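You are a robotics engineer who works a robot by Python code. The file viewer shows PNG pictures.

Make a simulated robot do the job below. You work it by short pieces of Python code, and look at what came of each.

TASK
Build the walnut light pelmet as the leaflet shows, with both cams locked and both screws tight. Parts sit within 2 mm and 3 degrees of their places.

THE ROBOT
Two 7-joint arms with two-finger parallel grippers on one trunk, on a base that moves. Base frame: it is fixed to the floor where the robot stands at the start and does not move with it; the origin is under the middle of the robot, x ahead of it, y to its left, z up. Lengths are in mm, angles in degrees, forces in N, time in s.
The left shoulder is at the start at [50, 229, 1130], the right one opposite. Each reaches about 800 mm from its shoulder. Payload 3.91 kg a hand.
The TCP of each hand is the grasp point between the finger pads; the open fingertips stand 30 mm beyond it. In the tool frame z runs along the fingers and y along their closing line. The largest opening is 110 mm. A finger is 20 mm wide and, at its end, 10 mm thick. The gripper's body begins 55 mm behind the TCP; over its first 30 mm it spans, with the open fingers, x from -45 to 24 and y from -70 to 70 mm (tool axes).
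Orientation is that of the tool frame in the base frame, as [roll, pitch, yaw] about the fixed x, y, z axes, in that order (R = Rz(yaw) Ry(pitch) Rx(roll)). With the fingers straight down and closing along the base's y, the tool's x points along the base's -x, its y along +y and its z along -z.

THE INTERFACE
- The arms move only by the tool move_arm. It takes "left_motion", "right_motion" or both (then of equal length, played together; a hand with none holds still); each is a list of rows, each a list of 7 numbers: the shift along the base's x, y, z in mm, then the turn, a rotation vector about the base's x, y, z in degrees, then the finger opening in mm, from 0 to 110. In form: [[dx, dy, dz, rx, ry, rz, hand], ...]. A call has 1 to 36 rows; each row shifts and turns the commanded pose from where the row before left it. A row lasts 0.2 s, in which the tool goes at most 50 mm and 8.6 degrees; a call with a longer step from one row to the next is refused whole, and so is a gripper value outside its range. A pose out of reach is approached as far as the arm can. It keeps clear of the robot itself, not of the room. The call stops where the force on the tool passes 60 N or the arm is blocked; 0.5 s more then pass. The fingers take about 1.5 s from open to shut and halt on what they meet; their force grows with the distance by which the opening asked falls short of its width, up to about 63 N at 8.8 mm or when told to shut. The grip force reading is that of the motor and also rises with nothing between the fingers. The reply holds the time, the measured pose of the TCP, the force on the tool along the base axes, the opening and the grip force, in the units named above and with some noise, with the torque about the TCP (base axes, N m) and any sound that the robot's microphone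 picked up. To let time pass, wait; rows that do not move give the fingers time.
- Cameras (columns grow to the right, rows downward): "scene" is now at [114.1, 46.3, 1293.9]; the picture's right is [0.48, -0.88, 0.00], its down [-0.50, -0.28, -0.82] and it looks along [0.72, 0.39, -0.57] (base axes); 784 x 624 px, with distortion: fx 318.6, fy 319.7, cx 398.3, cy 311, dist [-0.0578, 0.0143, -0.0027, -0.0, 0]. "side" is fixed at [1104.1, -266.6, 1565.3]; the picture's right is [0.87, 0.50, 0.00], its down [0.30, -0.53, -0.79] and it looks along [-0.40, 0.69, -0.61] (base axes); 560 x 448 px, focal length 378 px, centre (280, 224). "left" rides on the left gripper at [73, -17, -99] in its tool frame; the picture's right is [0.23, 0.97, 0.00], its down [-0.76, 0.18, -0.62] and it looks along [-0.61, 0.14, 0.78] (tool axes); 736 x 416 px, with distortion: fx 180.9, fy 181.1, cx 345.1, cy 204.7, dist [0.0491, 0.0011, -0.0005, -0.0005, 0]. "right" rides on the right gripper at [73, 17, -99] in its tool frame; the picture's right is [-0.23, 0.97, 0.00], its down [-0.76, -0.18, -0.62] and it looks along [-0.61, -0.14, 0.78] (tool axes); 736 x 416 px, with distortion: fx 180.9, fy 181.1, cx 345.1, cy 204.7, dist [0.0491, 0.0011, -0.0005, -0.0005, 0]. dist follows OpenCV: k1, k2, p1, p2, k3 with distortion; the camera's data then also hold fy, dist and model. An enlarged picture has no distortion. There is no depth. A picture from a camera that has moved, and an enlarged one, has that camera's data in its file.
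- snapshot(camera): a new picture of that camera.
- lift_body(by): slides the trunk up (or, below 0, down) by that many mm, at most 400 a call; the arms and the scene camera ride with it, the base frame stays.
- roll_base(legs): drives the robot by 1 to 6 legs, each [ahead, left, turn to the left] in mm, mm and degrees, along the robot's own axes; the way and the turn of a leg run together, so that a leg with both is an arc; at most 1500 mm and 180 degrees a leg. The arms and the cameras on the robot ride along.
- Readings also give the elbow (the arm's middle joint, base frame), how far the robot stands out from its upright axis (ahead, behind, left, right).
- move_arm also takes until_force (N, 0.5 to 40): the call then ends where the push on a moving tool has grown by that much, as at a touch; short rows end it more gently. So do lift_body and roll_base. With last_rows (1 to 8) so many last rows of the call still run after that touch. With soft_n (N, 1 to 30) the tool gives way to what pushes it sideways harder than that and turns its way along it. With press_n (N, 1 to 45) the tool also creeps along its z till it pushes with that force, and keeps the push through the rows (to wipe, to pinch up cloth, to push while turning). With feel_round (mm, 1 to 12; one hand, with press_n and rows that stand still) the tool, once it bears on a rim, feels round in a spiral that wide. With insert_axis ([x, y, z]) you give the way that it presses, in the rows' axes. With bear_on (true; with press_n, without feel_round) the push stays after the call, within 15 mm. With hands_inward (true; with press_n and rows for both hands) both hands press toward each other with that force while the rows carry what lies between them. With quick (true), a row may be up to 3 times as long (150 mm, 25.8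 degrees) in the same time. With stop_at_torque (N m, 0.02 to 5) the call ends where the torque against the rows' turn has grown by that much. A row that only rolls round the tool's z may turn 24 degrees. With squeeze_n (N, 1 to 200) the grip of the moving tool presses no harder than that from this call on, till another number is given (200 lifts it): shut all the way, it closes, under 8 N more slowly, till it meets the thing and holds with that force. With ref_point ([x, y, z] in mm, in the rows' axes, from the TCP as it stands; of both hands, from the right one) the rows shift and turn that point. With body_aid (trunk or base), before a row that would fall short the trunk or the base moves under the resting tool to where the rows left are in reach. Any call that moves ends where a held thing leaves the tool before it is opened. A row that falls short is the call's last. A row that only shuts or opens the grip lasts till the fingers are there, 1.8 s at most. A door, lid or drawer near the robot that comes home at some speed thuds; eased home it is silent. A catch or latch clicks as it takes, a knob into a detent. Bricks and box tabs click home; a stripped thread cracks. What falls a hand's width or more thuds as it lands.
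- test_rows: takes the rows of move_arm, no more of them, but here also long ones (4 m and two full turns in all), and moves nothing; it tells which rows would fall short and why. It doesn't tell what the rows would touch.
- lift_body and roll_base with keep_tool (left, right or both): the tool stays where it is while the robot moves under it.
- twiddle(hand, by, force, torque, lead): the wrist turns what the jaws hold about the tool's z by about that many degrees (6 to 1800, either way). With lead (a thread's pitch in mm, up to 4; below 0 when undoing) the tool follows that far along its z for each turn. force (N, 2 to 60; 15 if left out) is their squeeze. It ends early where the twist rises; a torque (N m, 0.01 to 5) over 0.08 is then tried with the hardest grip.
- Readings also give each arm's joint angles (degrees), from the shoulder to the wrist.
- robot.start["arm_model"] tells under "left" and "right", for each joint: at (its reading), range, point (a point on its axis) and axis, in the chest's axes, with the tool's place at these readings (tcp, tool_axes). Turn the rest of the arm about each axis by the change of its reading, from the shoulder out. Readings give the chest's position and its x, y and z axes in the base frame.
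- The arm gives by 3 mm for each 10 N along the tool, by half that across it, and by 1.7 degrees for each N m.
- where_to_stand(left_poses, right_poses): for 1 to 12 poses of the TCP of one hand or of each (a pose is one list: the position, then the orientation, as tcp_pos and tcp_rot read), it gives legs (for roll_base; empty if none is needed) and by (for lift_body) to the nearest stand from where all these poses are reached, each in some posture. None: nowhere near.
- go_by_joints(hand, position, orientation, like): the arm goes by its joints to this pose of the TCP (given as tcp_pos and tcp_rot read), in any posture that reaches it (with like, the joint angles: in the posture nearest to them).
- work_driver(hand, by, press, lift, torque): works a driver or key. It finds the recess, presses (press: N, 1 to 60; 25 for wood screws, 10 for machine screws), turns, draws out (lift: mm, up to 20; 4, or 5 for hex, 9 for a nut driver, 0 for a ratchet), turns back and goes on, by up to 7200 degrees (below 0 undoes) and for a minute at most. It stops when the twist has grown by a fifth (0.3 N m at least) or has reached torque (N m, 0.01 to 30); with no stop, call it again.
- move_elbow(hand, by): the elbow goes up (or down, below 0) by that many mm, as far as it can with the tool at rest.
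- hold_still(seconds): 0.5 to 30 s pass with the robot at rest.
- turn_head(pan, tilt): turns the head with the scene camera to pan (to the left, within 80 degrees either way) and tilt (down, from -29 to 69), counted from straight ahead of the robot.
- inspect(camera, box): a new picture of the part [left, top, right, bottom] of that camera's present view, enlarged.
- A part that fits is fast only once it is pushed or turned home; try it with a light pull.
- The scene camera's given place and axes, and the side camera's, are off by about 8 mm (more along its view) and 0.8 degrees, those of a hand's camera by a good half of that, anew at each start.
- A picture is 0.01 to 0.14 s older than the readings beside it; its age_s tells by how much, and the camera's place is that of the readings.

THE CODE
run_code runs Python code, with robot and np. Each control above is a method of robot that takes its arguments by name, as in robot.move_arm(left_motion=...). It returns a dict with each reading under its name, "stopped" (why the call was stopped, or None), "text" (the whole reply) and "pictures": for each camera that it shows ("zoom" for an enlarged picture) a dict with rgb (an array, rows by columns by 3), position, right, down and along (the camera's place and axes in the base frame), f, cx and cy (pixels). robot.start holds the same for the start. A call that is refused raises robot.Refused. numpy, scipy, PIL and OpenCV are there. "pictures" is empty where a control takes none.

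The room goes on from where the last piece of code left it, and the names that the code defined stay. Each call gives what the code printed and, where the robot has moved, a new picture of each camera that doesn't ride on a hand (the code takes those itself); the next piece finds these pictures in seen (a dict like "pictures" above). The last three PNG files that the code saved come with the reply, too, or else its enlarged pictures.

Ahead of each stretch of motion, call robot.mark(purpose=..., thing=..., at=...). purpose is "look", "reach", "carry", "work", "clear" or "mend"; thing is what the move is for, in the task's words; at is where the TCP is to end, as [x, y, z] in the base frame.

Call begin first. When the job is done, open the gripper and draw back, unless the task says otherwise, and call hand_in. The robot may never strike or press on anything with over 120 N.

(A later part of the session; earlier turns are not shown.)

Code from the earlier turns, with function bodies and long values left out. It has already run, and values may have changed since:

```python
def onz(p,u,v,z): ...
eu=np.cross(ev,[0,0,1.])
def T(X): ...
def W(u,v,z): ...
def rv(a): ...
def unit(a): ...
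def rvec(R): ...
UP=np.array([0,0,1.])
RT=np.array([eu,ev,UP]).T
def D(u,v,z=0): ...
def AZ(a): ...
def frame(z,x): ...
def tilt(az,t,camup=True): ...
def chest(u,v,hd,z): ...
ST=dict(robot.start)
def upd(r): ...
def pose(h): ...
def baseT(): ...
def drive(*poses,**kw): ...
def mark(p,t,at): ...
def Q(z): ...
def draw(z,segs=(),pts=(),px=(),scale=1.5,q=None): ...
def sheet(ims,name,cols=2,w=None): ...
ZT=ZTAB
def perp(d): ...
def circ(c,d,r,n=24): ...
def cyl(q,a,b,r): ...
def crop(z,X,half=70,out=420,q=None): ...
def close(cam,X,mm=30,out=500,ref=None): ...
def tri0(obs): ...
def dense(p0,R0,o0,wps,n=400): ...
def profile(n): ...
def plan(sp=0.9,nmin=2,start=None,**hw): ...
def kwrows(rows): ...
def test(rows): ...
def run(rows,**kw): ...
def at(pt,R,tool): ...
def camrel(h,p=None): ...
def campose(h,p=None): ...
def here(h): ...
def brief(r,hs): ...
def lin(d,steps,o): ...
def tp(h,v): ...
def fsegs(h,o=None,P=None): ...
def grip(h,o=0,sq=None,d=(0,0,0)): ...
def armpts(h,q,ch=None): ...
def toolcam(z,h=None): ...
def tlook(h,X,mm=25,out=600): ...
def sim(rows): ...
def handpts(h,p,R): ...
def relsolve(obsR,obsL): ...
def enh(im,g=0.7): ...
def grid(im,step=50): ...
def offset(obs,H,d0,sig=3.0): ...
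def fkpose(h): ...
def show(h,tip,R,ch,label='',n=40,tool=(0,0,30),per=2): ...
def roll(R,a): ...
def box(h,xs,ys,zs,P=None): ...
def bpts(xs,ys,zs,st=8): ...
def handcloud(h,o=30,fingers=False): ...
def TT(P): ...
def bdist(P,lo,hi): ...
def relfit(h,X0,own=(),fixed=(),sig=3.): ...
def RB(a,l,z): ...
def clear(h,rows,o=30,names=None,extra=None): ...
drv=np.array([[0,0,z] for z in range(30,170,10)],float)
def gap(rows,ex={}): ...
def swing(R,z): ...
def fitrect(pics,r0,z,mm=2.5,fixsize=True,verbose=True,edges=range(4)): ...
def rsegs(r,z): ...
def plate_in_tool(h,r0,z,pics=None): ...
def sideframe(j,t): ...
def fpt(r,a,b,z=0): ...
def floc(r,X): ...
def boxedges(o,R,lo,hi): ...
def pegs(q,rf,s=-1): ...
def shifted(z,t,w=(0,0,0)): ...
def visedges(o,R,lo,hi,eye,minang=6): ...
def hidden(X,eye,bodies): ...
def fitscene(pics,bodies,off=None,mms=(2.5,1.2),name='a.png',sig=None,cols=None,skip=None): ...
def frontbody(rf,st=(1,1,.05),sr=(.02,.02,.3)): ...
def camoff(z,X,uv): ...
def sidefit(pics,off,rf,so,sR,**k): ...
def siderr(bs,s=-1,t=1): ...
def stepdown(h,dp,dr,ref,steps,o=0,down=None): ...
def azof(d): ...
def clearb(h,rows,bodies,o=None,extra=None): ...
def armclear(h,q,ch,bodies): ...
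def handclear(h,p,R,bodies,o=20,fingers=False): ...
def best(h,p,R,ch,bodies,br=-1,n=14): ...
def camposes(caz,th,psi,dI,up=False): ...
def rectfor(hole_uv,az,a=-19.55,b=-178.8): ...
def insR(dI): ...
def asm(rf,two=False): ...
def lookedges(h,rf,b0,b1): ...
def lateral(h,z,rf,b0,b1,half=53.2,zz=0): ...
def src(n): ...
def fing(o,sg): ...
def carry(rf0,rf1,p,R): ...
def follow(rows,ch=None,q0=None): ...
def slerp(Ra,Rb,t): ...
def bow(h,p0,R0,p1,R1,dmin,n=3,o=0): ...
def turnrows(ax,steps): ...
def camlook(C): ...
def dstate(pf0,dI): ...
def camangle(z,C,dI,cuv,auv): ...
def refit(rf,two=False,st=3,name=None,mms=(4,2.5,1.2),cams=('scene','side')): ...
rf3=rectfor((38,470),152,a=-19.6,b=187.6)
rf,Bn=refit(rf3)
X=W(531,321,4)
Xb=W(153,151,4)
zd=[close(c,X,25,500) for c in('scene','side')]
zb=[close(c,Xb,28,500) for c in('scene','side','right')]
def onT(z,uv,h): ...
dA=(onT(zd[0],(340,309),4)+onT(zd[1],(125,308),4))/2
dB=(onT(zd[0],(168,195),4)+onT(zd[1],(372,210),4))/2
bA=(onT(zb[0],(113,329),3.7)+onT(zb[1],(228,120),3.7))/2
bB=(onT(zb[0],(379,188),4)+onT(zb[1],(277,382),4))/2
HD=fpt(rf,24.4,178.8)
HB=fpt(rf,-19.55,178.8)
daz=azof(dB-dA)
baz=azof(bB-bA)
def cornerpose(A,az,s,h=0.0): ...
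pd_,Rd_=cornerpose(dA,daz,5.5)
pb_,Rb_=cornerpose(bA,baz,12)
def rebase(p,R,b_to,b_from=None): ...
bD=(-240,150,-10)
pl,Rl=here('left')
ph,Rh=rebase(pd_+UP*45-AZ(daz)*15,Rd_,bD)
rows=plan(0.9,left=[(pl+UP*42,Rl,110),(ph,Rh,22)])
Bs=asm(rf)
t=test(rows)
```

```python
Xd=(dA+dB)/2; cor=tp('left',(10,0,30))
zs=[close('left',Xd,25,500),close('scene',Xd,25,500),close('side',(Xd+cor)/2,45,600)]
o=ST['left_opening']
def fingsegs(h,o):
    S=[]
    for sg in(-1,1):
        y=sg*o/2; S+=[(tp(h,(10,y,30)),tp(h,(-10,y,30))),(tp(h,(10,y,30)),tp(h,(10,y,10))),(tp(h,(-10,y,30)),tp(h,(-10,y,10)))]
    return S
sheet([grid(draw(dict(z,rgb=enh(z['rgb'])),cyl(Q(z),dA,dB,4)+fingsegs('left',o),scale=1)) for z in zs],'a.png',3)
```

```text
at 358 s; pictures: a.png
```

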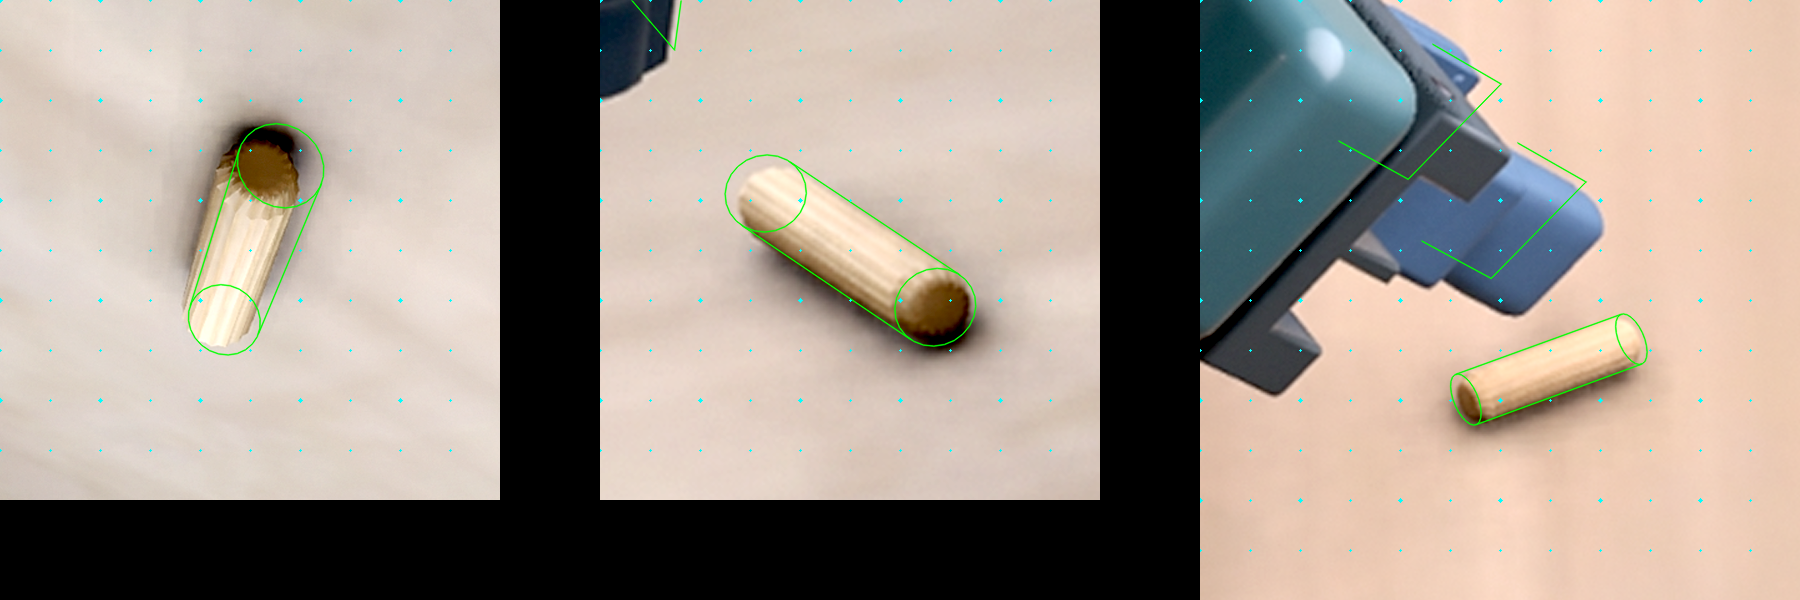

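```python
p,R=here('left'); ptrue=p+D(-2.5,0,-0.5)
rows=plan(0.6,nmin=5,start={'left':(ptrue,R)},left=[(pd_+UP*14,Rd_,22),(pd_+UP*3.5,Rd_,22)])
r=run(rows)
r=run({'left':lin(-UP,[1,1,.8,.8,.8,.8,.8,.8,.8],22)},until_force=2.5)
zs=[close('left',Xd,25,500),close('scene',Xd,25,500),close('side',Xd,25,500)]
sheet([grid(draw(dict(z,rgb=enh(z['rgb'])),cyl(Q(z),dA,dB,4)+fingsegs('left',22),scale=1)) for z in zs],'a.png',3)
```

```text
left T [511.75 306.98  30.47] read-cam [-0.16 -2.28  0.88] F [ 0.42 -0.59  0.4 ] M [-0.01  0.03  0.01] open 21.7 grip 0.0 q [88.0, 15.9, -116.9, 44.9, 59.5, -61.0, 90.6]
  t 359.0 stopped None chest z 1125.2 ["left joints allow a turn about the tool's z of: [260.0, -90.0]", 'stops so far: 3']
  left T [512.46 307.96  27.58] read-cam [-0.61 -0.68  1.07] F [-0.12 -0.6   0.8 ] M [ 0.   -0.05 -0.02] open 21.7 grip 0.0 q [87.3, 15.7, -116.7, 44.1, 59.2, -60.6, 90.6]
  t 361.1 stopped stopped in row 8 (left hand): the force on the tool changed by as much as was asked; the commanded pose now lies on the row's line, as far along as the tool got chest z 1125.2 ["left joints allow a turn about the tool's z of: [260.0, -90.0]", 'stops so far: 3', "stopped in row 8 (left hand): the force on the tool changed by as much as was asked; the commanded pose now lies on the row's line, as far along as the tool got"]
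at 361 s; pictures: scene, side, a.png
```

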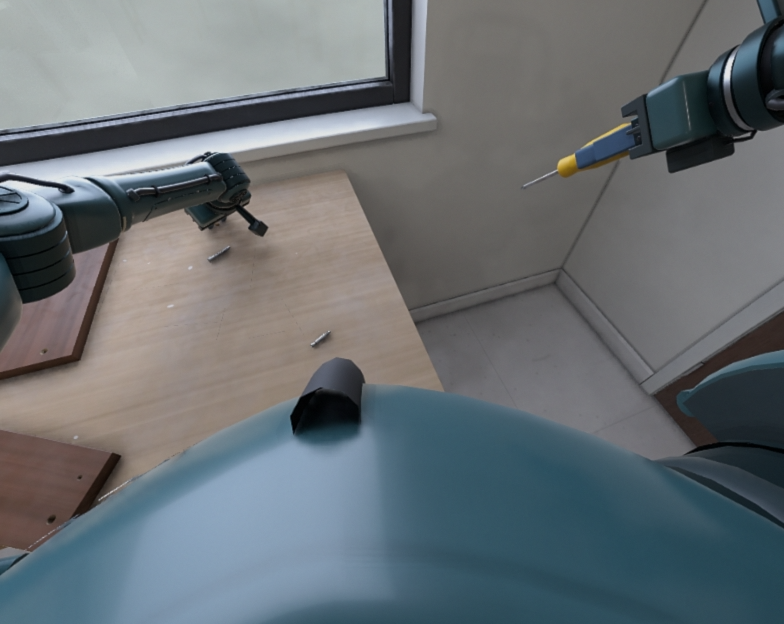

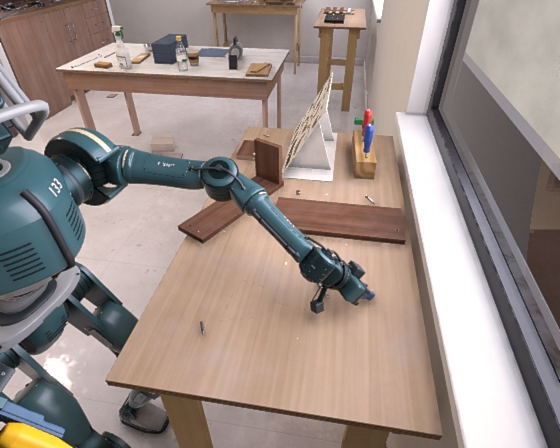

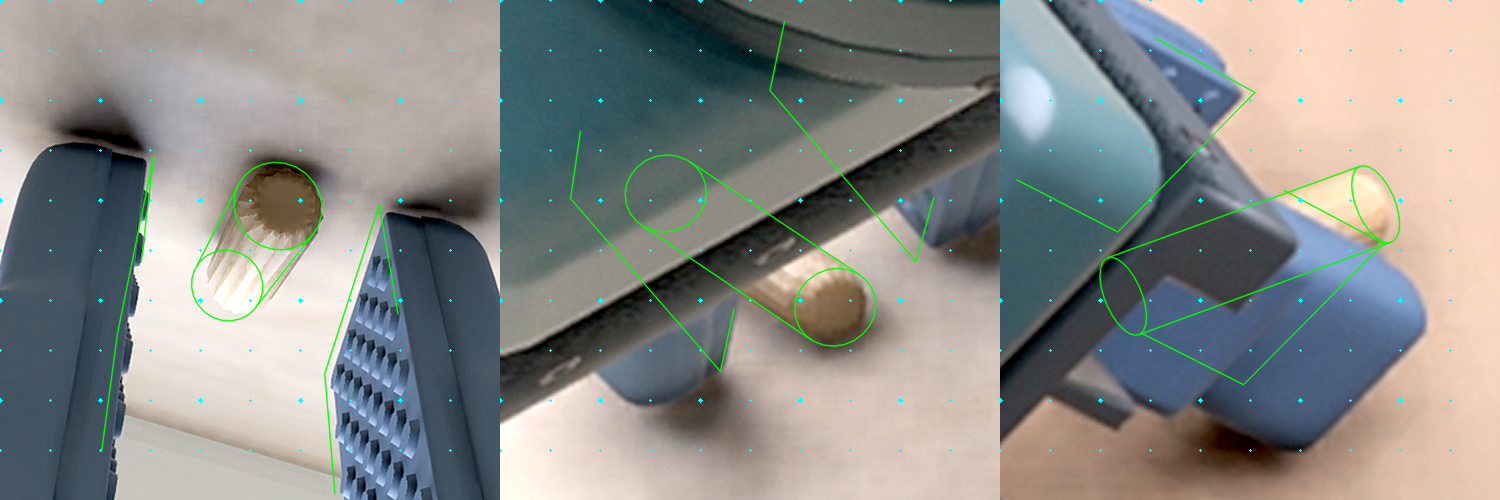

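```python
r=grip('left',0,40,d=(0,0,0.3))
bI=(-400,230,0)
pl,Rl=here('left'); dloc=Rl.T@(dB-pl); print('dowel tip in tool',dloc, Rl.T@(dA-pl))
Ri=tilt(-90,45,True); pi_=at(HD+UP*60,Ri,dloc)
ph,Rh=rebase(pi_,Ri,bI); print(T(ph),rvec(Rh@Rl.T),np.linalg.norm(rvec(Rh@Rl.T)))
rows=plan(0.95,left=[(pl+UP*45,Rl,0),(ph+UP*20,Rh,0)])
follow(rows); clearb('left',rows,Bs); t=test(rows)
```

```text
left T [510.32 307.35  27.94] read-cam [-1.67 -1.41 -0.19] F [-0.21  0.29 -0.2 ] M [ 0.02 -0.02  0.01] open 5.9 grip 53.4 q [87.5, 16.0, -116.7, 44.8, 59.0, -60.7, 91.0]
  t 362.4 stopped None chest z 1125.2 ["left joints allow a turn about the tool's z of: [260.0, -90.0]", 'stops so far: 3']
dowel tip in tool [-10.51  -0.34  44.72] [10.61 -0.25 23.33]
[204.06 369.45 116.62] [-90.36  19.68  36.76] 99.51869795366792
   left [  88.   17. -117.   46.   59.  -61.   91.] 0.0 el [157. 387. 267.]
   left [  96.   28. -111.   62.   69.  -70.   93.] 0.0 el [148. 445. 306.]
   left [  98.   41. -104.   77.   84.  -75.   98.] 0.0 el [121. 512. 313.]
   left [ 97.  54. -98.  88. 100. -77. 103.] 0.0 el [ 81. 572. 305.]
   left [ 94.  68. -94.  97. 117. -75. 106.] 0.0 el [ 26. 622. 292.]
   left [ 90.  80. -92. 105. 131. -71. 106.] 0.0 el [-28. 653. 284.]
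   left [ 90.  81. -92. 105. 132. -71. 106.] 0.0 el [-32. 655. 284.]
t8 t32 t47 t50 t54 t58 t63 t68 t73 t77 t82 t87 t92 t98 t103 t107 t108
test(17 rows): every row is in reach
at 362 s; pictures: scene, side
```

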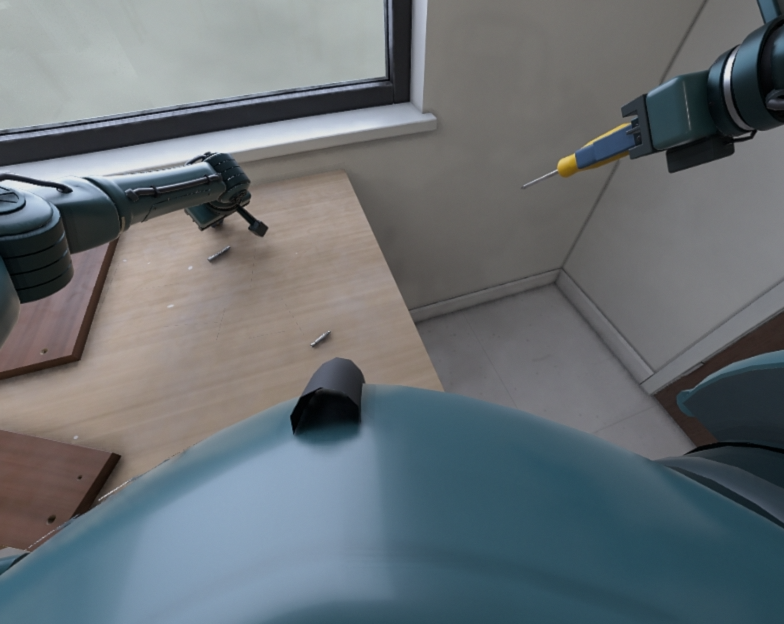

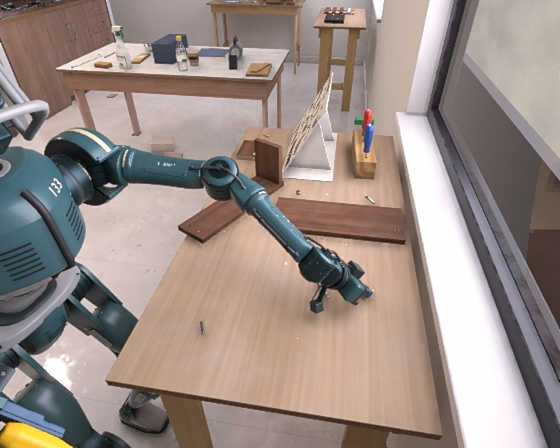

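```python
rows=plan(0.95,left=[(pl+UP*45,Rl,0),(ph-UP*28,Rh,0)])
mark('carry','dowel',at(HD-UP*11,Ri,dloc))
r=run(rows)
if not r['stopped']: r=drive(bI); brief(r,['left'])
r=upd(robot.turn_head(pan=12,tilt=52))
rf,Bn=refit(rf); HD=fpt(rf,24.4,178.8); HB=fpt(rf,-19.55,178.8)
tipw=tp('left',dloc); topw=tp('left',dloc+np.array([.707,0,-.707])*30); M=(tipw+HD)/2+UP*8
zs=[close('scene',M,38,600),close('side',M,38,600),close('left',M,38,600)]
sheet([grid(draw(dict(z,rgb=enh(z['rgb'])),cyl(Q(z),tipw,topw,4)+circ(HD,UP,4),scale=1)) for z in zs],'a.png',3)
```

```text
left T [205.11 369.    89.78] read-cam [-0.9  -0.19 -0.32] F [ 0.17  0.15 -0.1 ] M [ 0.05 -0.02 -0.01] open 5.9 grip 53.6 q [81.5, 79.9, -91.8, 104.0, 131.2, -65.6, 100.5]
  t 366.1 stopped None chest z 1126.6 ["left joints allow a turn about the tool's z of: [270.0, -70.0]", 'stops so far: 3']
drive [[-166.   62.   10.]] -> [-398.33  224.01    0.13] None
  left T [  0.28 519.31  88.44] read-cam [-0.29 -1.08  0.02] F [-0.19  0.61  0.5 ] M [ 0.02 -0.01  0.03] open 5.9 grip 53.5 q [81.5, 79.9, -91.9, 103.9, 131.2, -65.7, 100.5]
  t 367.9 stopped None chest z 1126.0 ['stops so far: 3']
edges 30 rms mm 0.4462652364328709
  front moved [ 0.24 -0.49 -0.05  0.03  0.12  0.03] +- [0.3  0.39 0.1  0.06 0.09 0.04]
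  side moved [ 0.39 -1.1   0.34  0.18  0.08 -0.19] +- [0.35 0.51 0.19 0.12 0.11 0.16]
  cams [[0.6, 0.6, -0.1], [-0.1, -0.0, 0.1]]
rf [106.41 639.95] 152.21093235872658
at 369 s; pictures: scene, side, a.png
```

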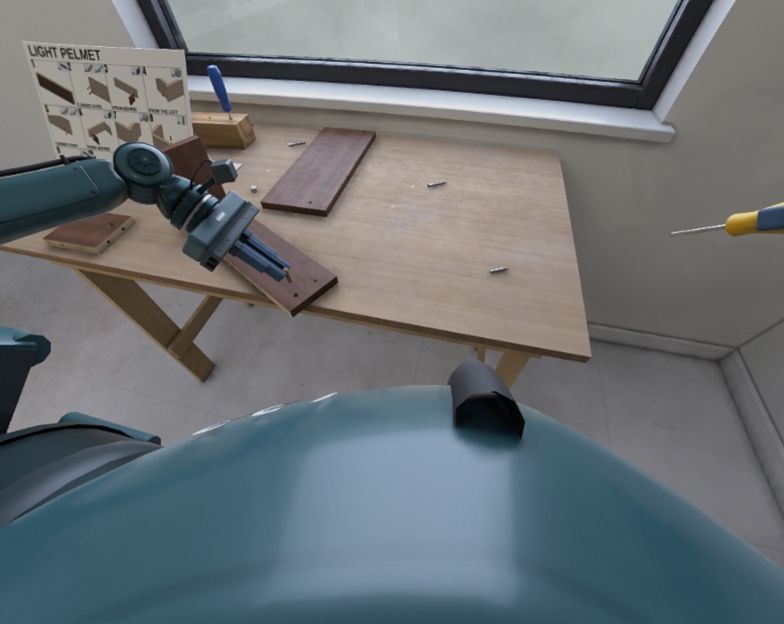

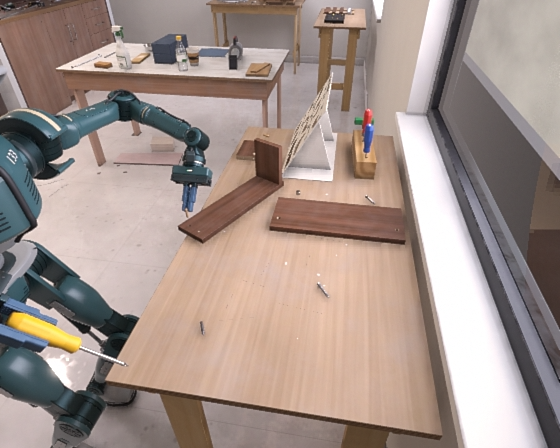

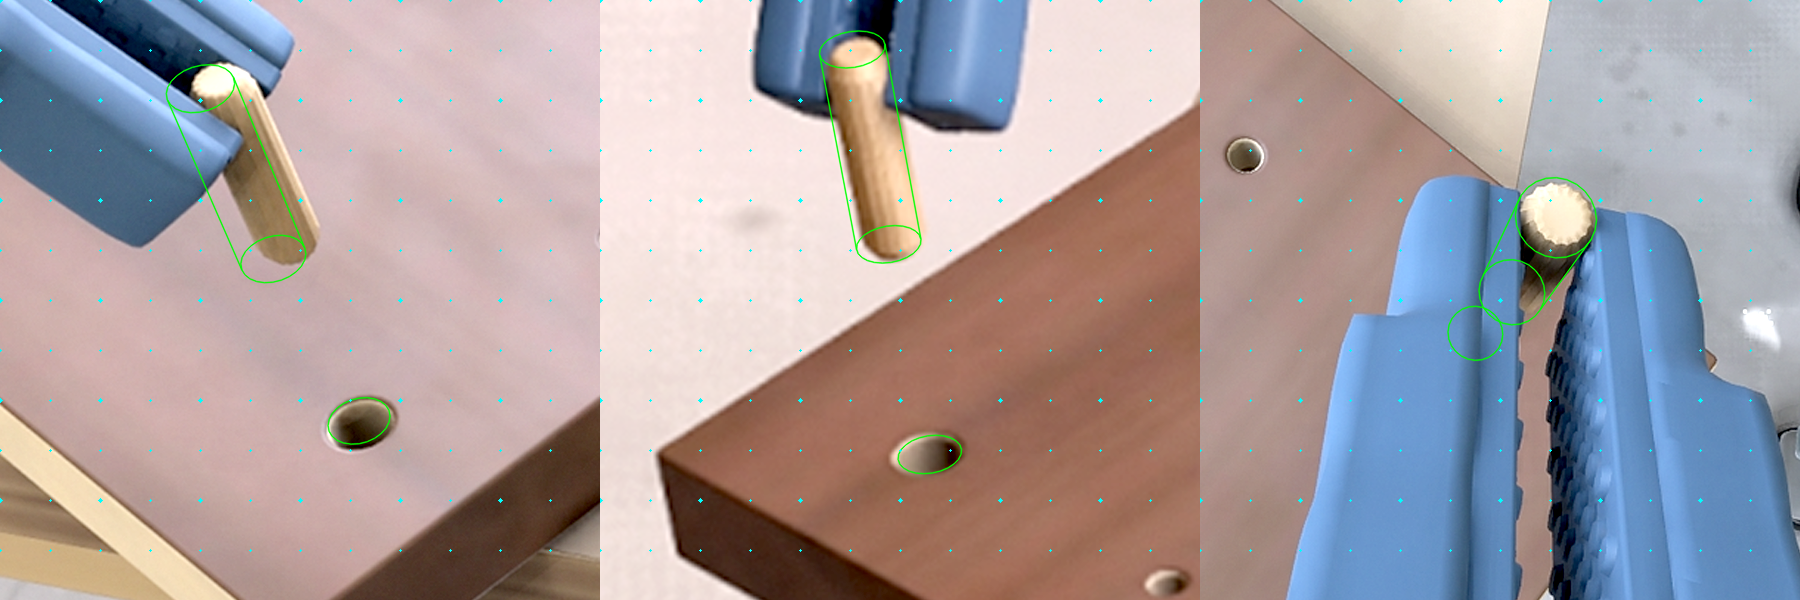

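```python
top=tri0([(zs[0],212,85),(zs[1],256,51)]); tp_=tri0([(zs[0],291,247),(zs[1],292,244)]); hh=tri0([(zs[0],361,423),(zs[1],326,454)])
top,tp_,hh=[x[0] if isinstance(x,tuple) else x for x in(top,tp_,hh)]
print(T(top),T(tp_),T(hh),T(HD))
ax=unit(tp_-top); print(RT.T@ax,np.linalg.norm(tp_-top))
d=offset([(zs[0],(361,423),(291,247)),(zs[1],(326,454),(292,244))],HD,hh-tp_)
d2=offset([(zs[0],(361,423),(212,85)),(zs[1],(326,454),(256,51))],HD,hh-top)
```

```text
[  1.09 494.24  79.96] [  1.68 492.95  51.16] [  1.09 492.73  17.79] [  1.46 493.15  17.57]
[ 0.02 -0.04 -1.  ] 28.83332557374497
offset [ -0.6   -0.22 -33.39] prior [ -0.59  -0.23 -33.37] res [-0.28 -0.35 -0.19  0.45 -0.    0.   -0.01]
offset [ -0.01  -1.49 -62.2 ] prior [ -0.    -1.51 -62.17] res [-0.38 -0.48 -0.25  0.65 -0.    0.   -0.01]
at 369 s; pictures: none, as the robot has not moved
```

```python
dr=rvec(swing(frame(ax,eu),-UP)@frame(ax,eu).T)*0.65
dd=D(-0.5,-0.4,0)
r=run(stepdown('left',dd,dr,tp_,[5,9,9,5,2]))
M=HD+UP*14
zs=[close('scene',M,24,700),close('side',M,24,700)]
sheet([grid(draw(dict(z,rgb=enh(z['rgb'])),cyl(Q(z),hh+UP*3.4,hh+UP*33.4,4)+circ(hh,UP,4.6),scale=1)) for z in zs],'a.png',2)
```

```text
left T [  0.3  517.42  59.7 ] read-cam [0.6  0.13 0.65] F [-0.13 -0.06 -0.2 ] M [0.01 0.04 0.06] open 5.9 grip 52.8 q [78.6, 78.2, -93.1, 103.0, 129.0, -63.3, 99.8]
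  t 370.4 stopped None chest z 1126.0 ["left joints allow a turn about the tool's z of: [270.0, -70.0]", 'stops so far: 3']
at 370 s; pictures: scene, side, a.png
```

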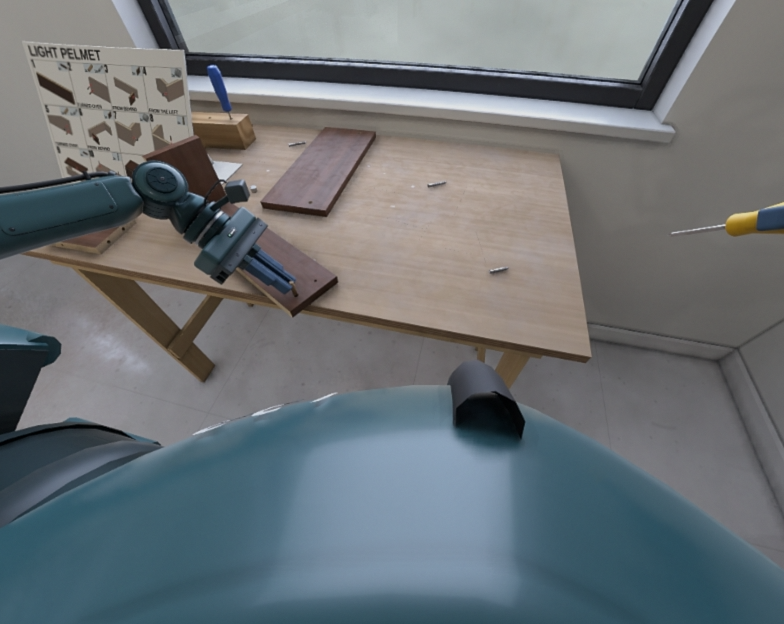

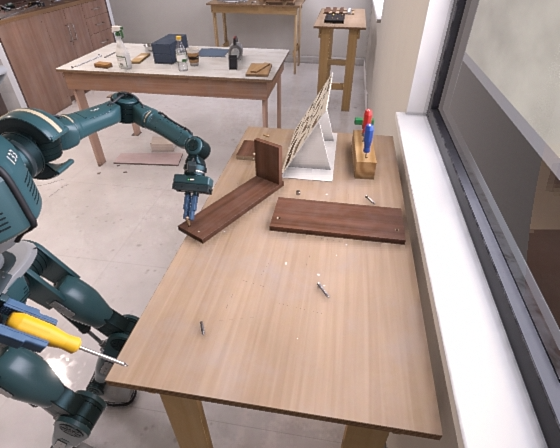

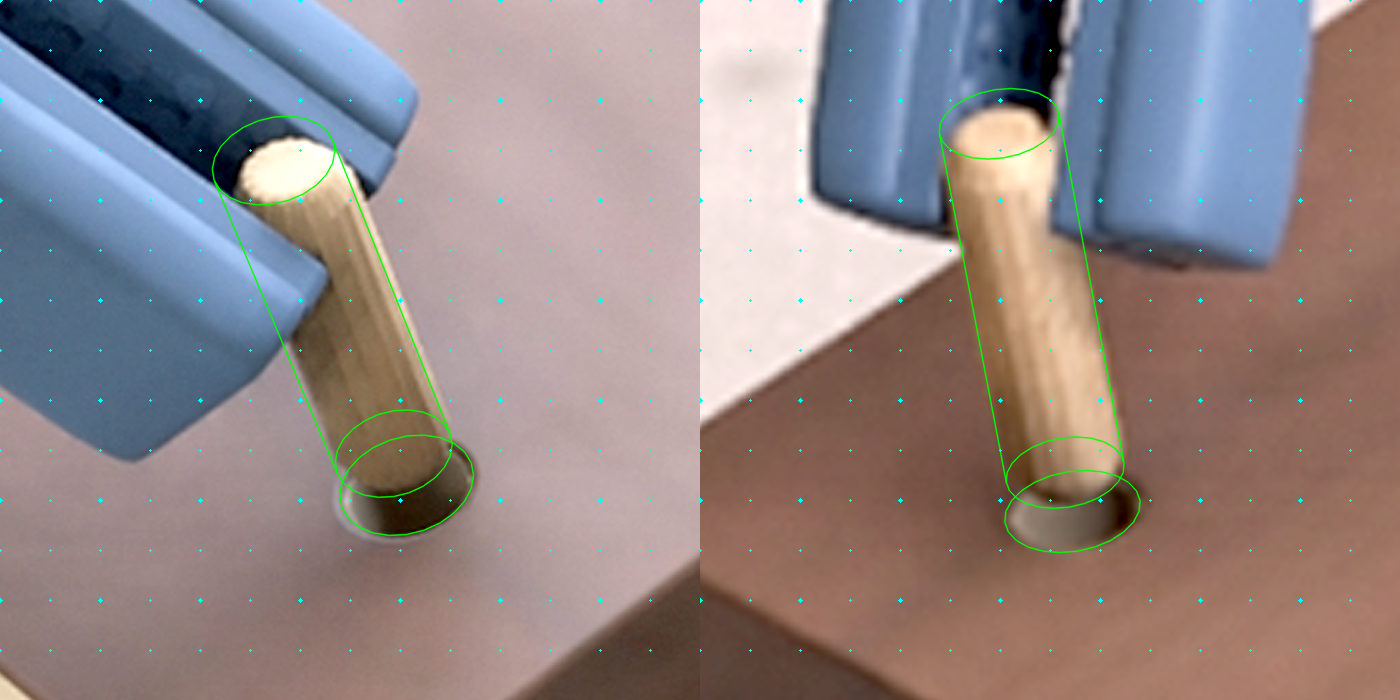

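```python
mark('work','dowel',here('left')[0]-UP*15)
pf0=fkpose('left')
r=run({'left':lin(-UP,[1.5]*12+[1]*4,0)},until_force=16)
print('down',RT.T@(fkpose('left')[0]-pf0[0]))
zs=[close('scene',M,24,700),close('side',M,24,700)]
sheet([grid(draw(dict(z,rgb=enh(z['rgb'])),cyl(Q(z),hh,hh+UP*18,4),scale=1)) for z in zs],'a.png',2)
```

```text
left T [  1.44 517.39  46.84] read-cam [-0.52 -0.05  1.52] F [-0.79 -0.66  3.3 ] M [-0.13 -0.01 -0.02] open 5.9 grip 53.3 q [76.7, 77.8, -93.2, 102.0, 129.6, -62.0, 97.6]
  t 373.8 stopped stopped in row 14 (left hand): the force on the tool changed by as much as was asked; the commanded pose now lies on the row's line, as far along as the tool got chest z 1125.9 ["left joints allow a turn about the tool's z of: [270.0, -70.0]", 'stops so far: 3', "stopped in row 14 (left hand): the force on the tool changed by as much as was asked; the commanded pose now lies on the row's line, as far along as the tool got"]
down [  0.35   0.96 -11.74]
at 374 s; pictures: scene, side, a.png
```

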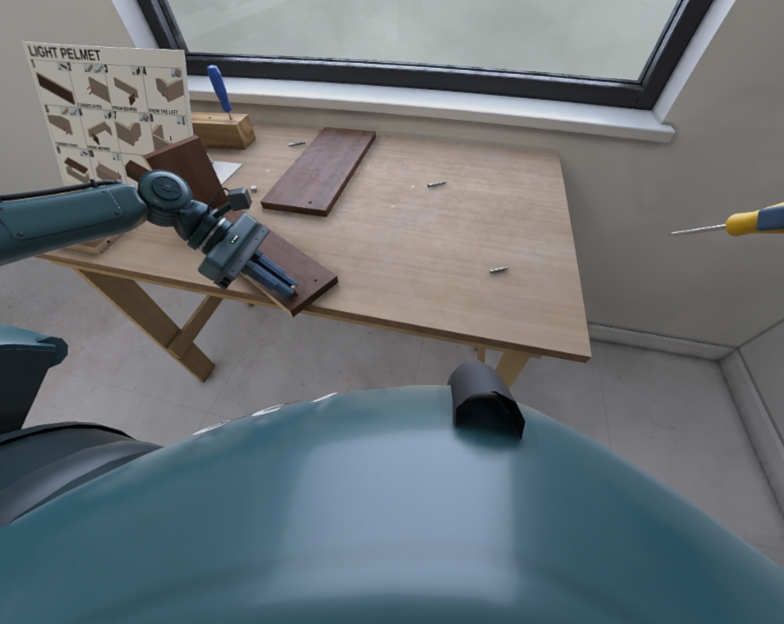

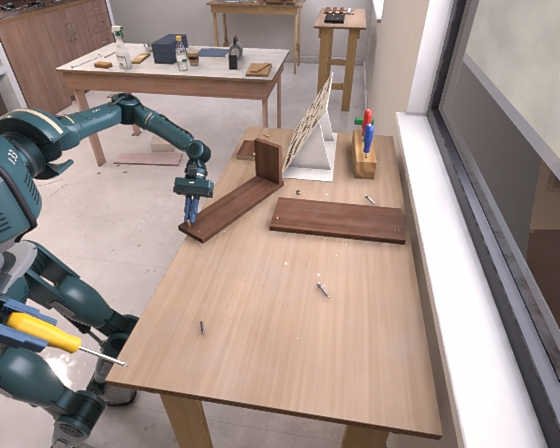

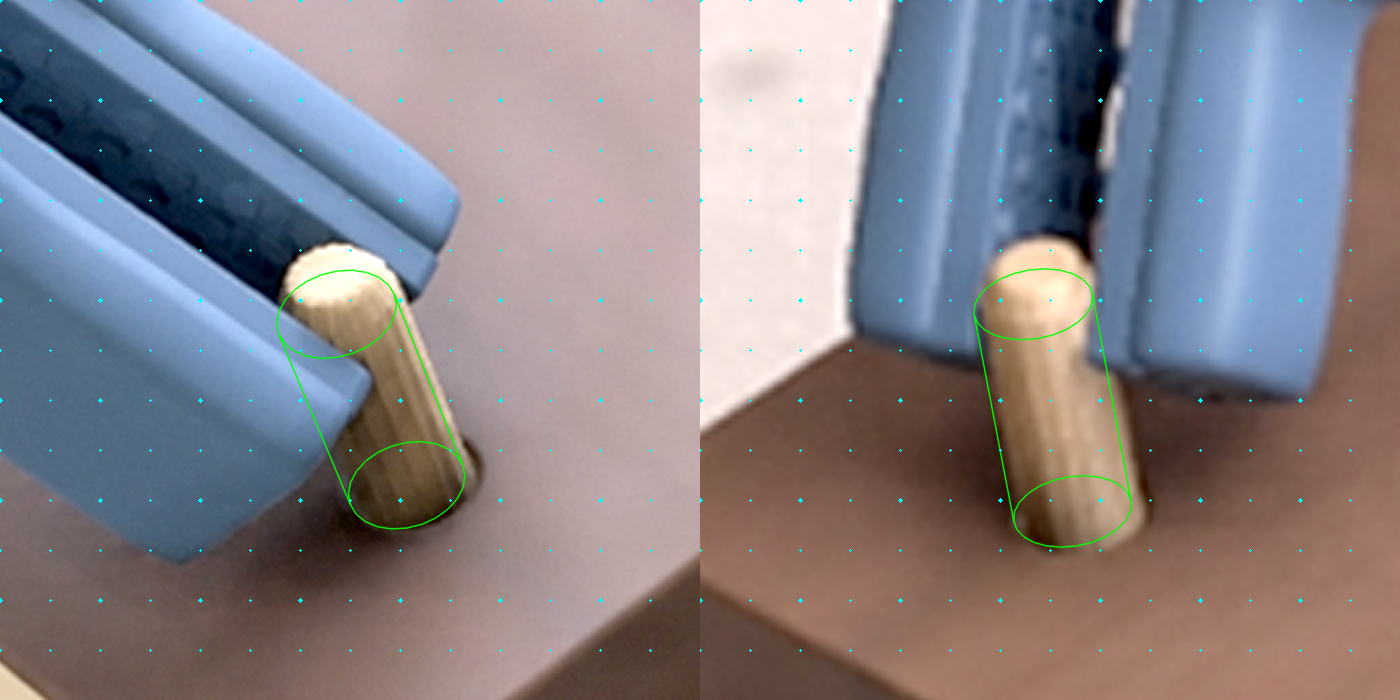

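```python
p,R=here('left'); p=(p+pose('left')[0])/2
top=tri0([(zs[0],336,276),(zs[1],337,264)]); top=top[0] if isinstance(top,tuple) else top; print('top',T(top))
pc=at(top+UP*4,R,(-10,0,30))
r=run({'left':np.array([[0,0,0,0,0,0,14.]])},squeeze_n=200)
up=(pc-p)@UP; latv=(pc-p)-UP*up
rows=np.array([np.r_[UP*up*0.3,0,0,0,14],np.r_[UP*up*0.45,0,0,0,14],np.r_[UP*up*0.25+latv*0.3,0,0,0,8],np.r_[latv*0.7,0,0,0,0]])
r=run({'left':rows})
pf0=fkpose('left')
r=run({'left':lin(-UP,[1.5]*4+[1]*16,0)},until_force=27)
print('down',RT.T@(fkpose('left')[0]-pf0[0]))
zs=[close('scene',M,24,700),close('side',M,24,700)]
sheet([grid(draw(dict(z,rgb=enh(z['rgb'])),cyl(Q(z),hh,hh+UP*18,4),scale=1)) for z in zs],'a.png',2)
```

```text
top [  1.89 492.35  39.26]
  left T [  1.99 516.02  46.54] read-cam [-0.07  0.28  1.12] F [-0.16 -0.69  0.  ] M [ 0.06 -0.02  0.04] open 14.0 grip 0.1 q [76.8, 77.6, -93.3, 102.2, 128.9, -61.9, 98.3]
  t 374.2 stopped None chest z 1126.0 ['left_mean force: [0.08, -0.02, 0.62]', 'right_mean force: [-0.01, -0.08, -0.45]', "left joints allow a turn about the tool's z of: [270.0, -70.0]", 'stops so far: 3']
  left T [  3.19 506.49  70.78] read-cam [-1.16 -0.95  1.07] F [-0.21  0.29 -0.2 ] M [0.01 0.02 0.01] open 0.0 grip 44.1 q [78.9, 77.7, -91.3, 104.6, 128.0, -63.4, 103.0]
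  t 375.3 stopped None chest z 1126.0 ["left joints allow a turn about the tool's z of: [280.0, -70.0]", 'stops so far: 3']
  left T [  2.62 506.65  63.97] read-cam [ 1.43 -1.46  0.49] F [-1.56 -0.15  4.1 ] M [-0.07  0.04 -0.02] open 0.0 grip 44.1 q [77.2, 77.4, -91.0, 103.7, 128.8, -62.6, 101.1]
  t 379.9 stopped stopped in row 20 (left hand): the force on the tool changed by as much as was asked; the commanded pose now lies on the row's line, as far along as the tool got chest z 1125.5 ["left joints allow a turn about the tool's z of: [280.0, -70.0]", 'stops so far: 3', "stopped in row 20 (left hand): the force on the tool changed by as much as was asked; the commanded pose now lies on the row's line, as far along as the tool got"]
down [-1.22 -0.07 -7.95]
at 380 s; pictures: scene, side, a.png
```

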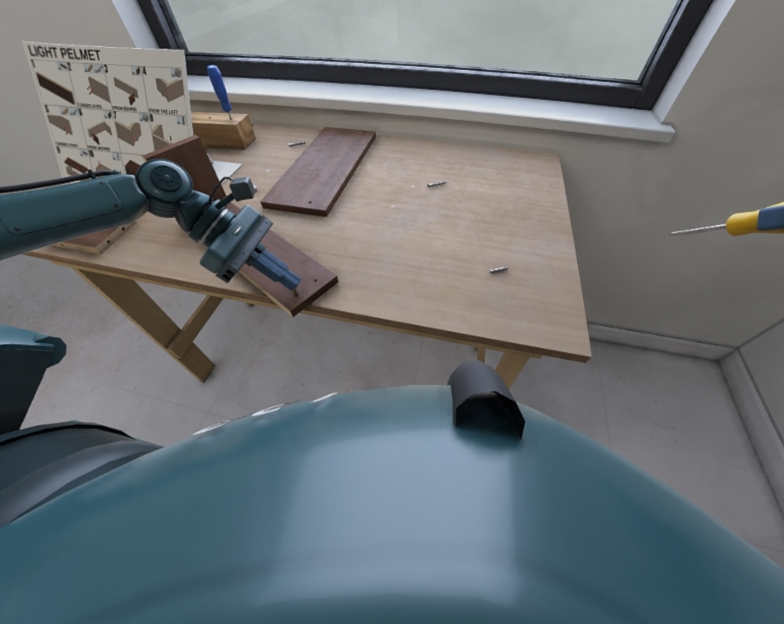

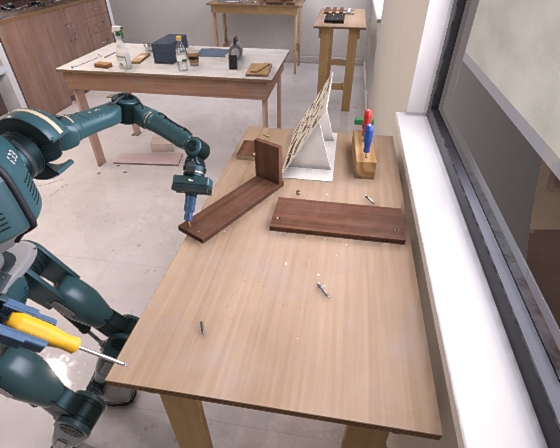

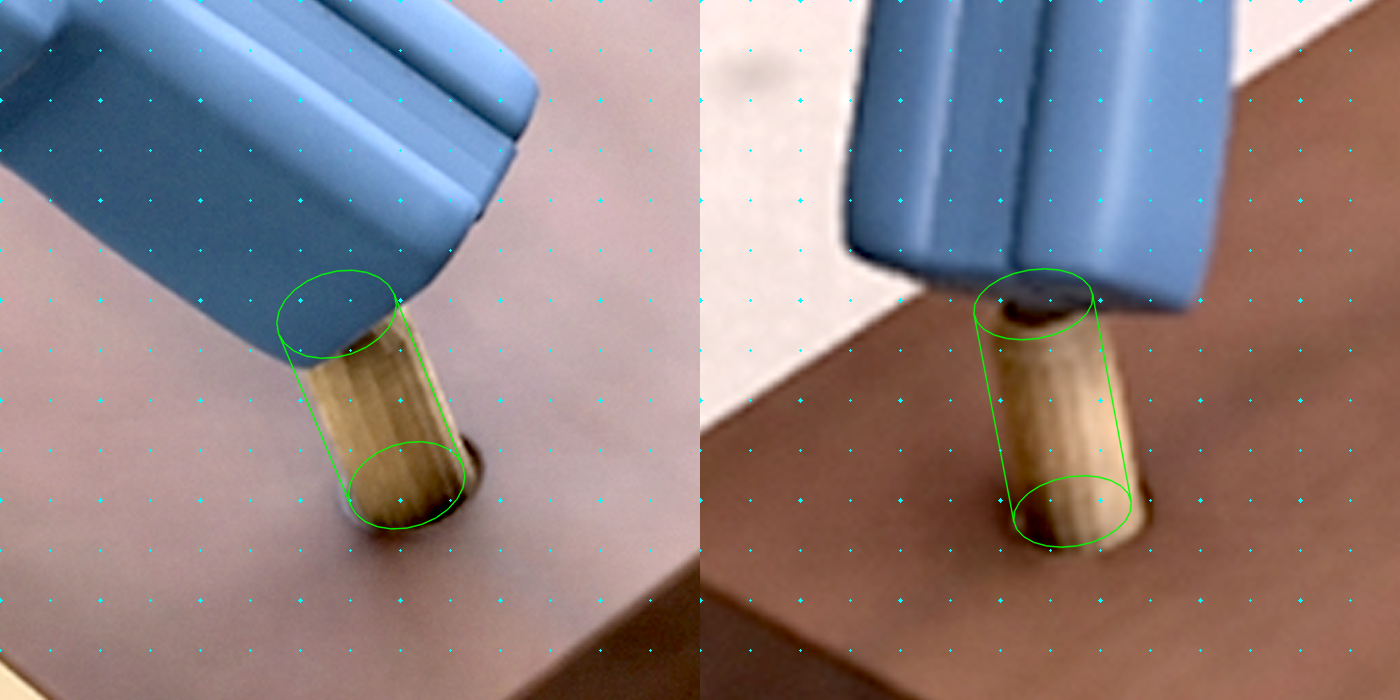

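```python
pl,Rl=here('left'); pb_,Rb_=cornerpose(bA,baz,12.5); ph=pb_+UP*32-AZ(baz)*8
for sg in(-1,1):
    wp=[(pl+UP*22,Rl,6)]+[(pl+(ph-pl)*t+UP*(22+20*np.sin(np.pi*t)),roll(tilt(-90+(baz+90)*t,45,True),sg*180*t),6+14*t) for t in(.25,.5,.75)]+[(ph,Rb_,20)]
    rows=plan(1.0,left=wp); print(sg,len(rows['left'])); follow(rows); clearb('left',rows,Bs); 
    if sg==-1: rowsm=rows
    else: rowsp=rows
```

```text
-1 28
   left [ 78.  78. -90. 104. 129. -64. 102.] 0.0 el [-269.  753.  268.]
   left [ 83.  71. -92. 107. 126. -56. 148.] 0.0 el [-236.  742.  271.]
   left [ 123.   50. -144.  108.  158.  -31.  172.] 0.0 el [-168.  683.  387.]
   left [ 120.   53. -147.  119.  164.   -6.  172.] 127.4 el [-177.  697.  368.]
   left [  91.   52. -120.  112.  164.   18.  172.] 216.9 el [-147.  687.  277.]
   left [  88.   49. -121.  110.  164.   43.  172.] 365.1 el [-135.  676.  266.]
   left [  87.   48. -121.  111.  164.   49.  172.] 389.0 el [-135.  675.  263.]
f26 f40 f41 f42 f44 f46 f51 f57 f64 t66 t67 t68 t69 t69 t68 t67 t65 t64 t62 t59 t56 t52 t47 t43 t38 t34 t32 t32
1 24
   left [ 78.  78. -90. 104. 129. -64. 102.] 0.0 el [-269.  753.  267.]
   left [ 79.  72. -87. 107. 124. -58.  87.] 0.0 el [-239.  743.  265.]
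   left [ 79.  63. -86. 108. 115. -52.  70.] 0.0 el [-195.  721.  257.]
   left [ 80.  52. -85. 106. 103. -48.  52.] 0.0 el [-149.  687.  249.]
   left [ 80.  40. -87. 101.  92. -44.  33.] 0.0 el [-107.  640.  243.]
   left [ 80.  28. -91.  92.  82. -40.  12.] 0.0 el [-74. 582. 236.]
   left [ 80.  23. -92.  88.  79. -38.   3.] 0.0 el [-64. 558. 233.]
f26 f40 f41 f43 f47 f52 f58 f65 t66 t68 t69 t69 t68 t66 t64 t62 t59 t55 t50 t45 t39 t35 t32 t32
at 380 s; pictures: none, as the robot has not moved
```

```python
rows=rowsp; t=test(rows); gap(rows,{'right':drv})
if 'every row' in t:
    mark('reach','cam bolt',pb_)
    r=run(rows)
    Xb=(bA+bB)/2
    zs=[close('left',Xb,28,560),close('scene',Xb,40,560),close('side',Xb,40,560)]
    sheet([grid(draw(dict(z,rgb=enh(z['rgb'])),cyl(Q(z),bA,bB,3.5)+fingsegs('left',20),scale=1)) for z in zs],'a.png',3)
```

```text
test(24 rows): every row is in reach
gap [536, 527, 509, 491, 475, 458, 441, 424, 407, 391, 375, 359, 344, 328, 312, 296, 281, 267, 254, 242, 232, 224, 220, 219]
  left T [139.48 176.22  57.53] read-cam [-0.56 -2.06  0.83] F [-0.07 -0.19  0.2 ] M [-0.01 -0.04  0.  ] open 20.0 grip 0.1 q [79.4, 23.2, -92.5, 88.3, 77.1, -37.4, 4.8]
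  t 385.2 stopped None chest z 1125.3 ["left joints allow a turn about the tool's z of: [180.0, -210.0]", 'stops so far: 3']
at 385 s; pictures: scene, side, a.png
```

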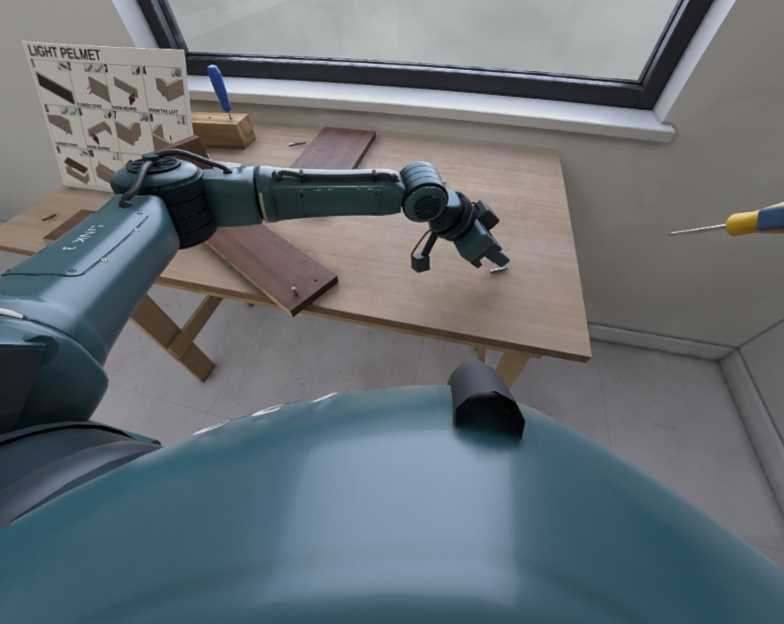

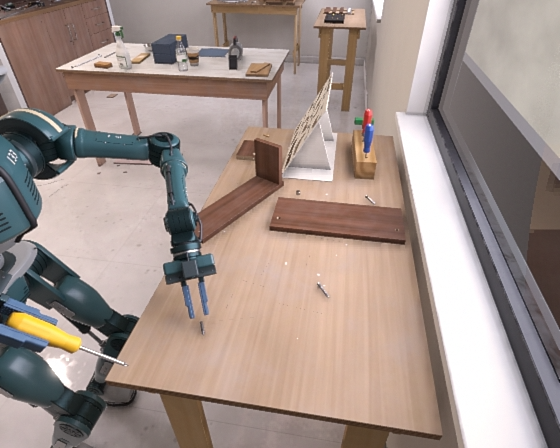

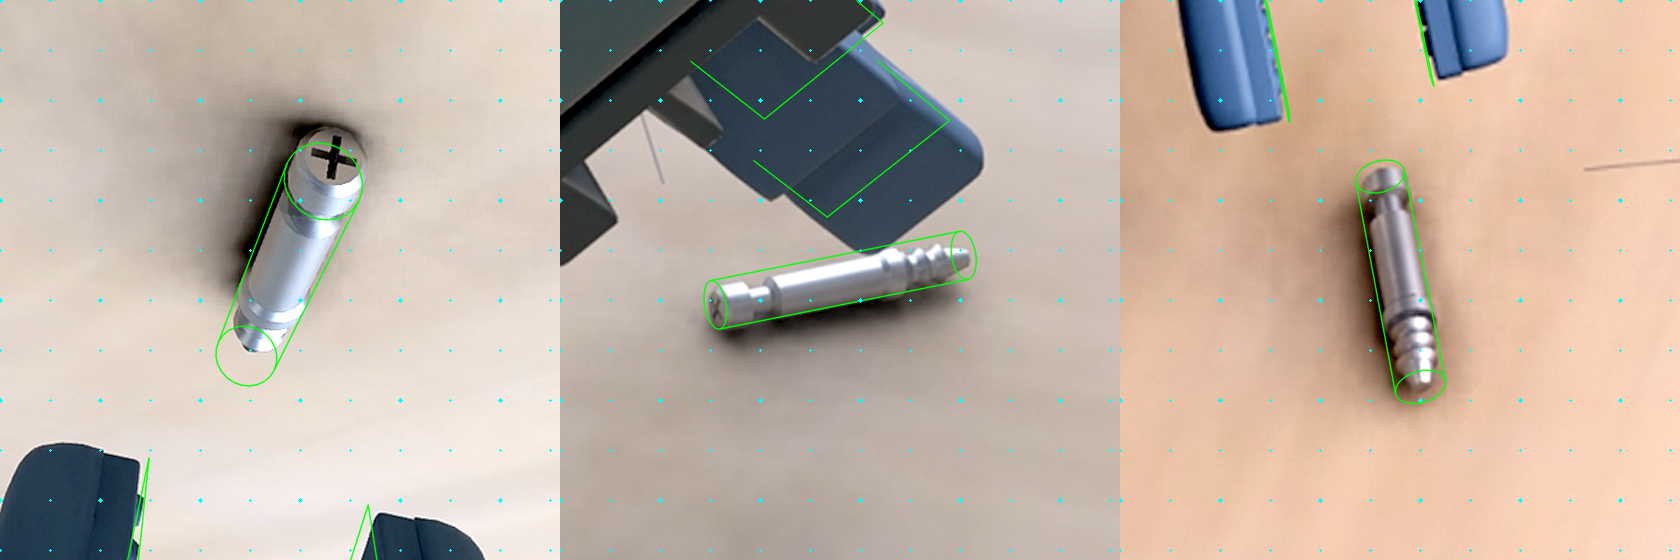

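```python
p,R=here('left'); ptrue=(p+pose('left')[0])/2+UP*1
rows=plan(0.6,nmin=4,start={'left':(ptrue,R)},left=[(pb_+UP*12,Rb_,20),(pb_+UP*3,Rb_,20)])
r=run(rows)
r=run({'left':lin(-UP,[1,1,.8,.8,.8,.8,.8,.8,.8],20)},until_force=2.5)
r=grip('left',0,50,d=(0,0,0.3))
zs=[close('left',Xb,28,560),close('scene',Xb,28,560),close('side',Xb,28,560)]
sheet([grid(draw(dict(z,rgb=enh(z['rgb'])),cyl(Q(z),bA,bB,3.5)+fingsegs('left',6),scale=1)) for z in zs],'a.png',3)
```

```text
left T [143.15 171.96  29.81] read-cam [-0.77 -2.15  0.14] F [-0.14  0.48 -0.5 ] M [ 0.01 -0.01 -0.04] open 20.0 grip 0.1 q [77.4, 21.1, -94.6, 84.3, 77.5, -34.6, 2.2]
  t 386.5 stopped None chest z 1126.8 ["left joints allow a turn about the tool's z of: [170.0, -210.0]", 'stops so far: 3']
  left T [143.97 172.44  27.84] read-cam [-0.52 -1.55 -1.18] F [-1.09 -0.33  0.5 ] M [-0.06  0.01  0.01] open 20.0 grip 0.0 q [77.0, 21.1, -94.6, 84.2, 77.1, -34.4, 2.2]
  t 388.3 stopped stopped in row 7 (left hand): the force on the tool changed by as much as was asked; the commanded pose now lies on the row's line, as far along as the tool got chest z 1126.7 ["left joints allow a turn about the tool's z of: [170.0, -210.0]", 'stops so far: 3', "stopped in row 7 (left hand): the force on the tool changed by as much as was asked; the commanded pose now lies on the row's line, as far along as the tool got"]
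  left T [142.92 171.48  26.91] read-cam [ 0.25 -1.02 -0.16] F [ 0.06 -0.67  0.  ] M [-0.02  0.01 -0.01] open 4.6 grip 56.4 q [77.2, 20.9, -94.7, 84.2, 77.1, -34.8, 2.4]
  t 389.3 stopped None chest z 1126.8 ["left joints allow a turn about the tool's z of: [170.0, -210.0]", 'stops so far: 3']
at 389 s; pictures: scene, side, a.png
```

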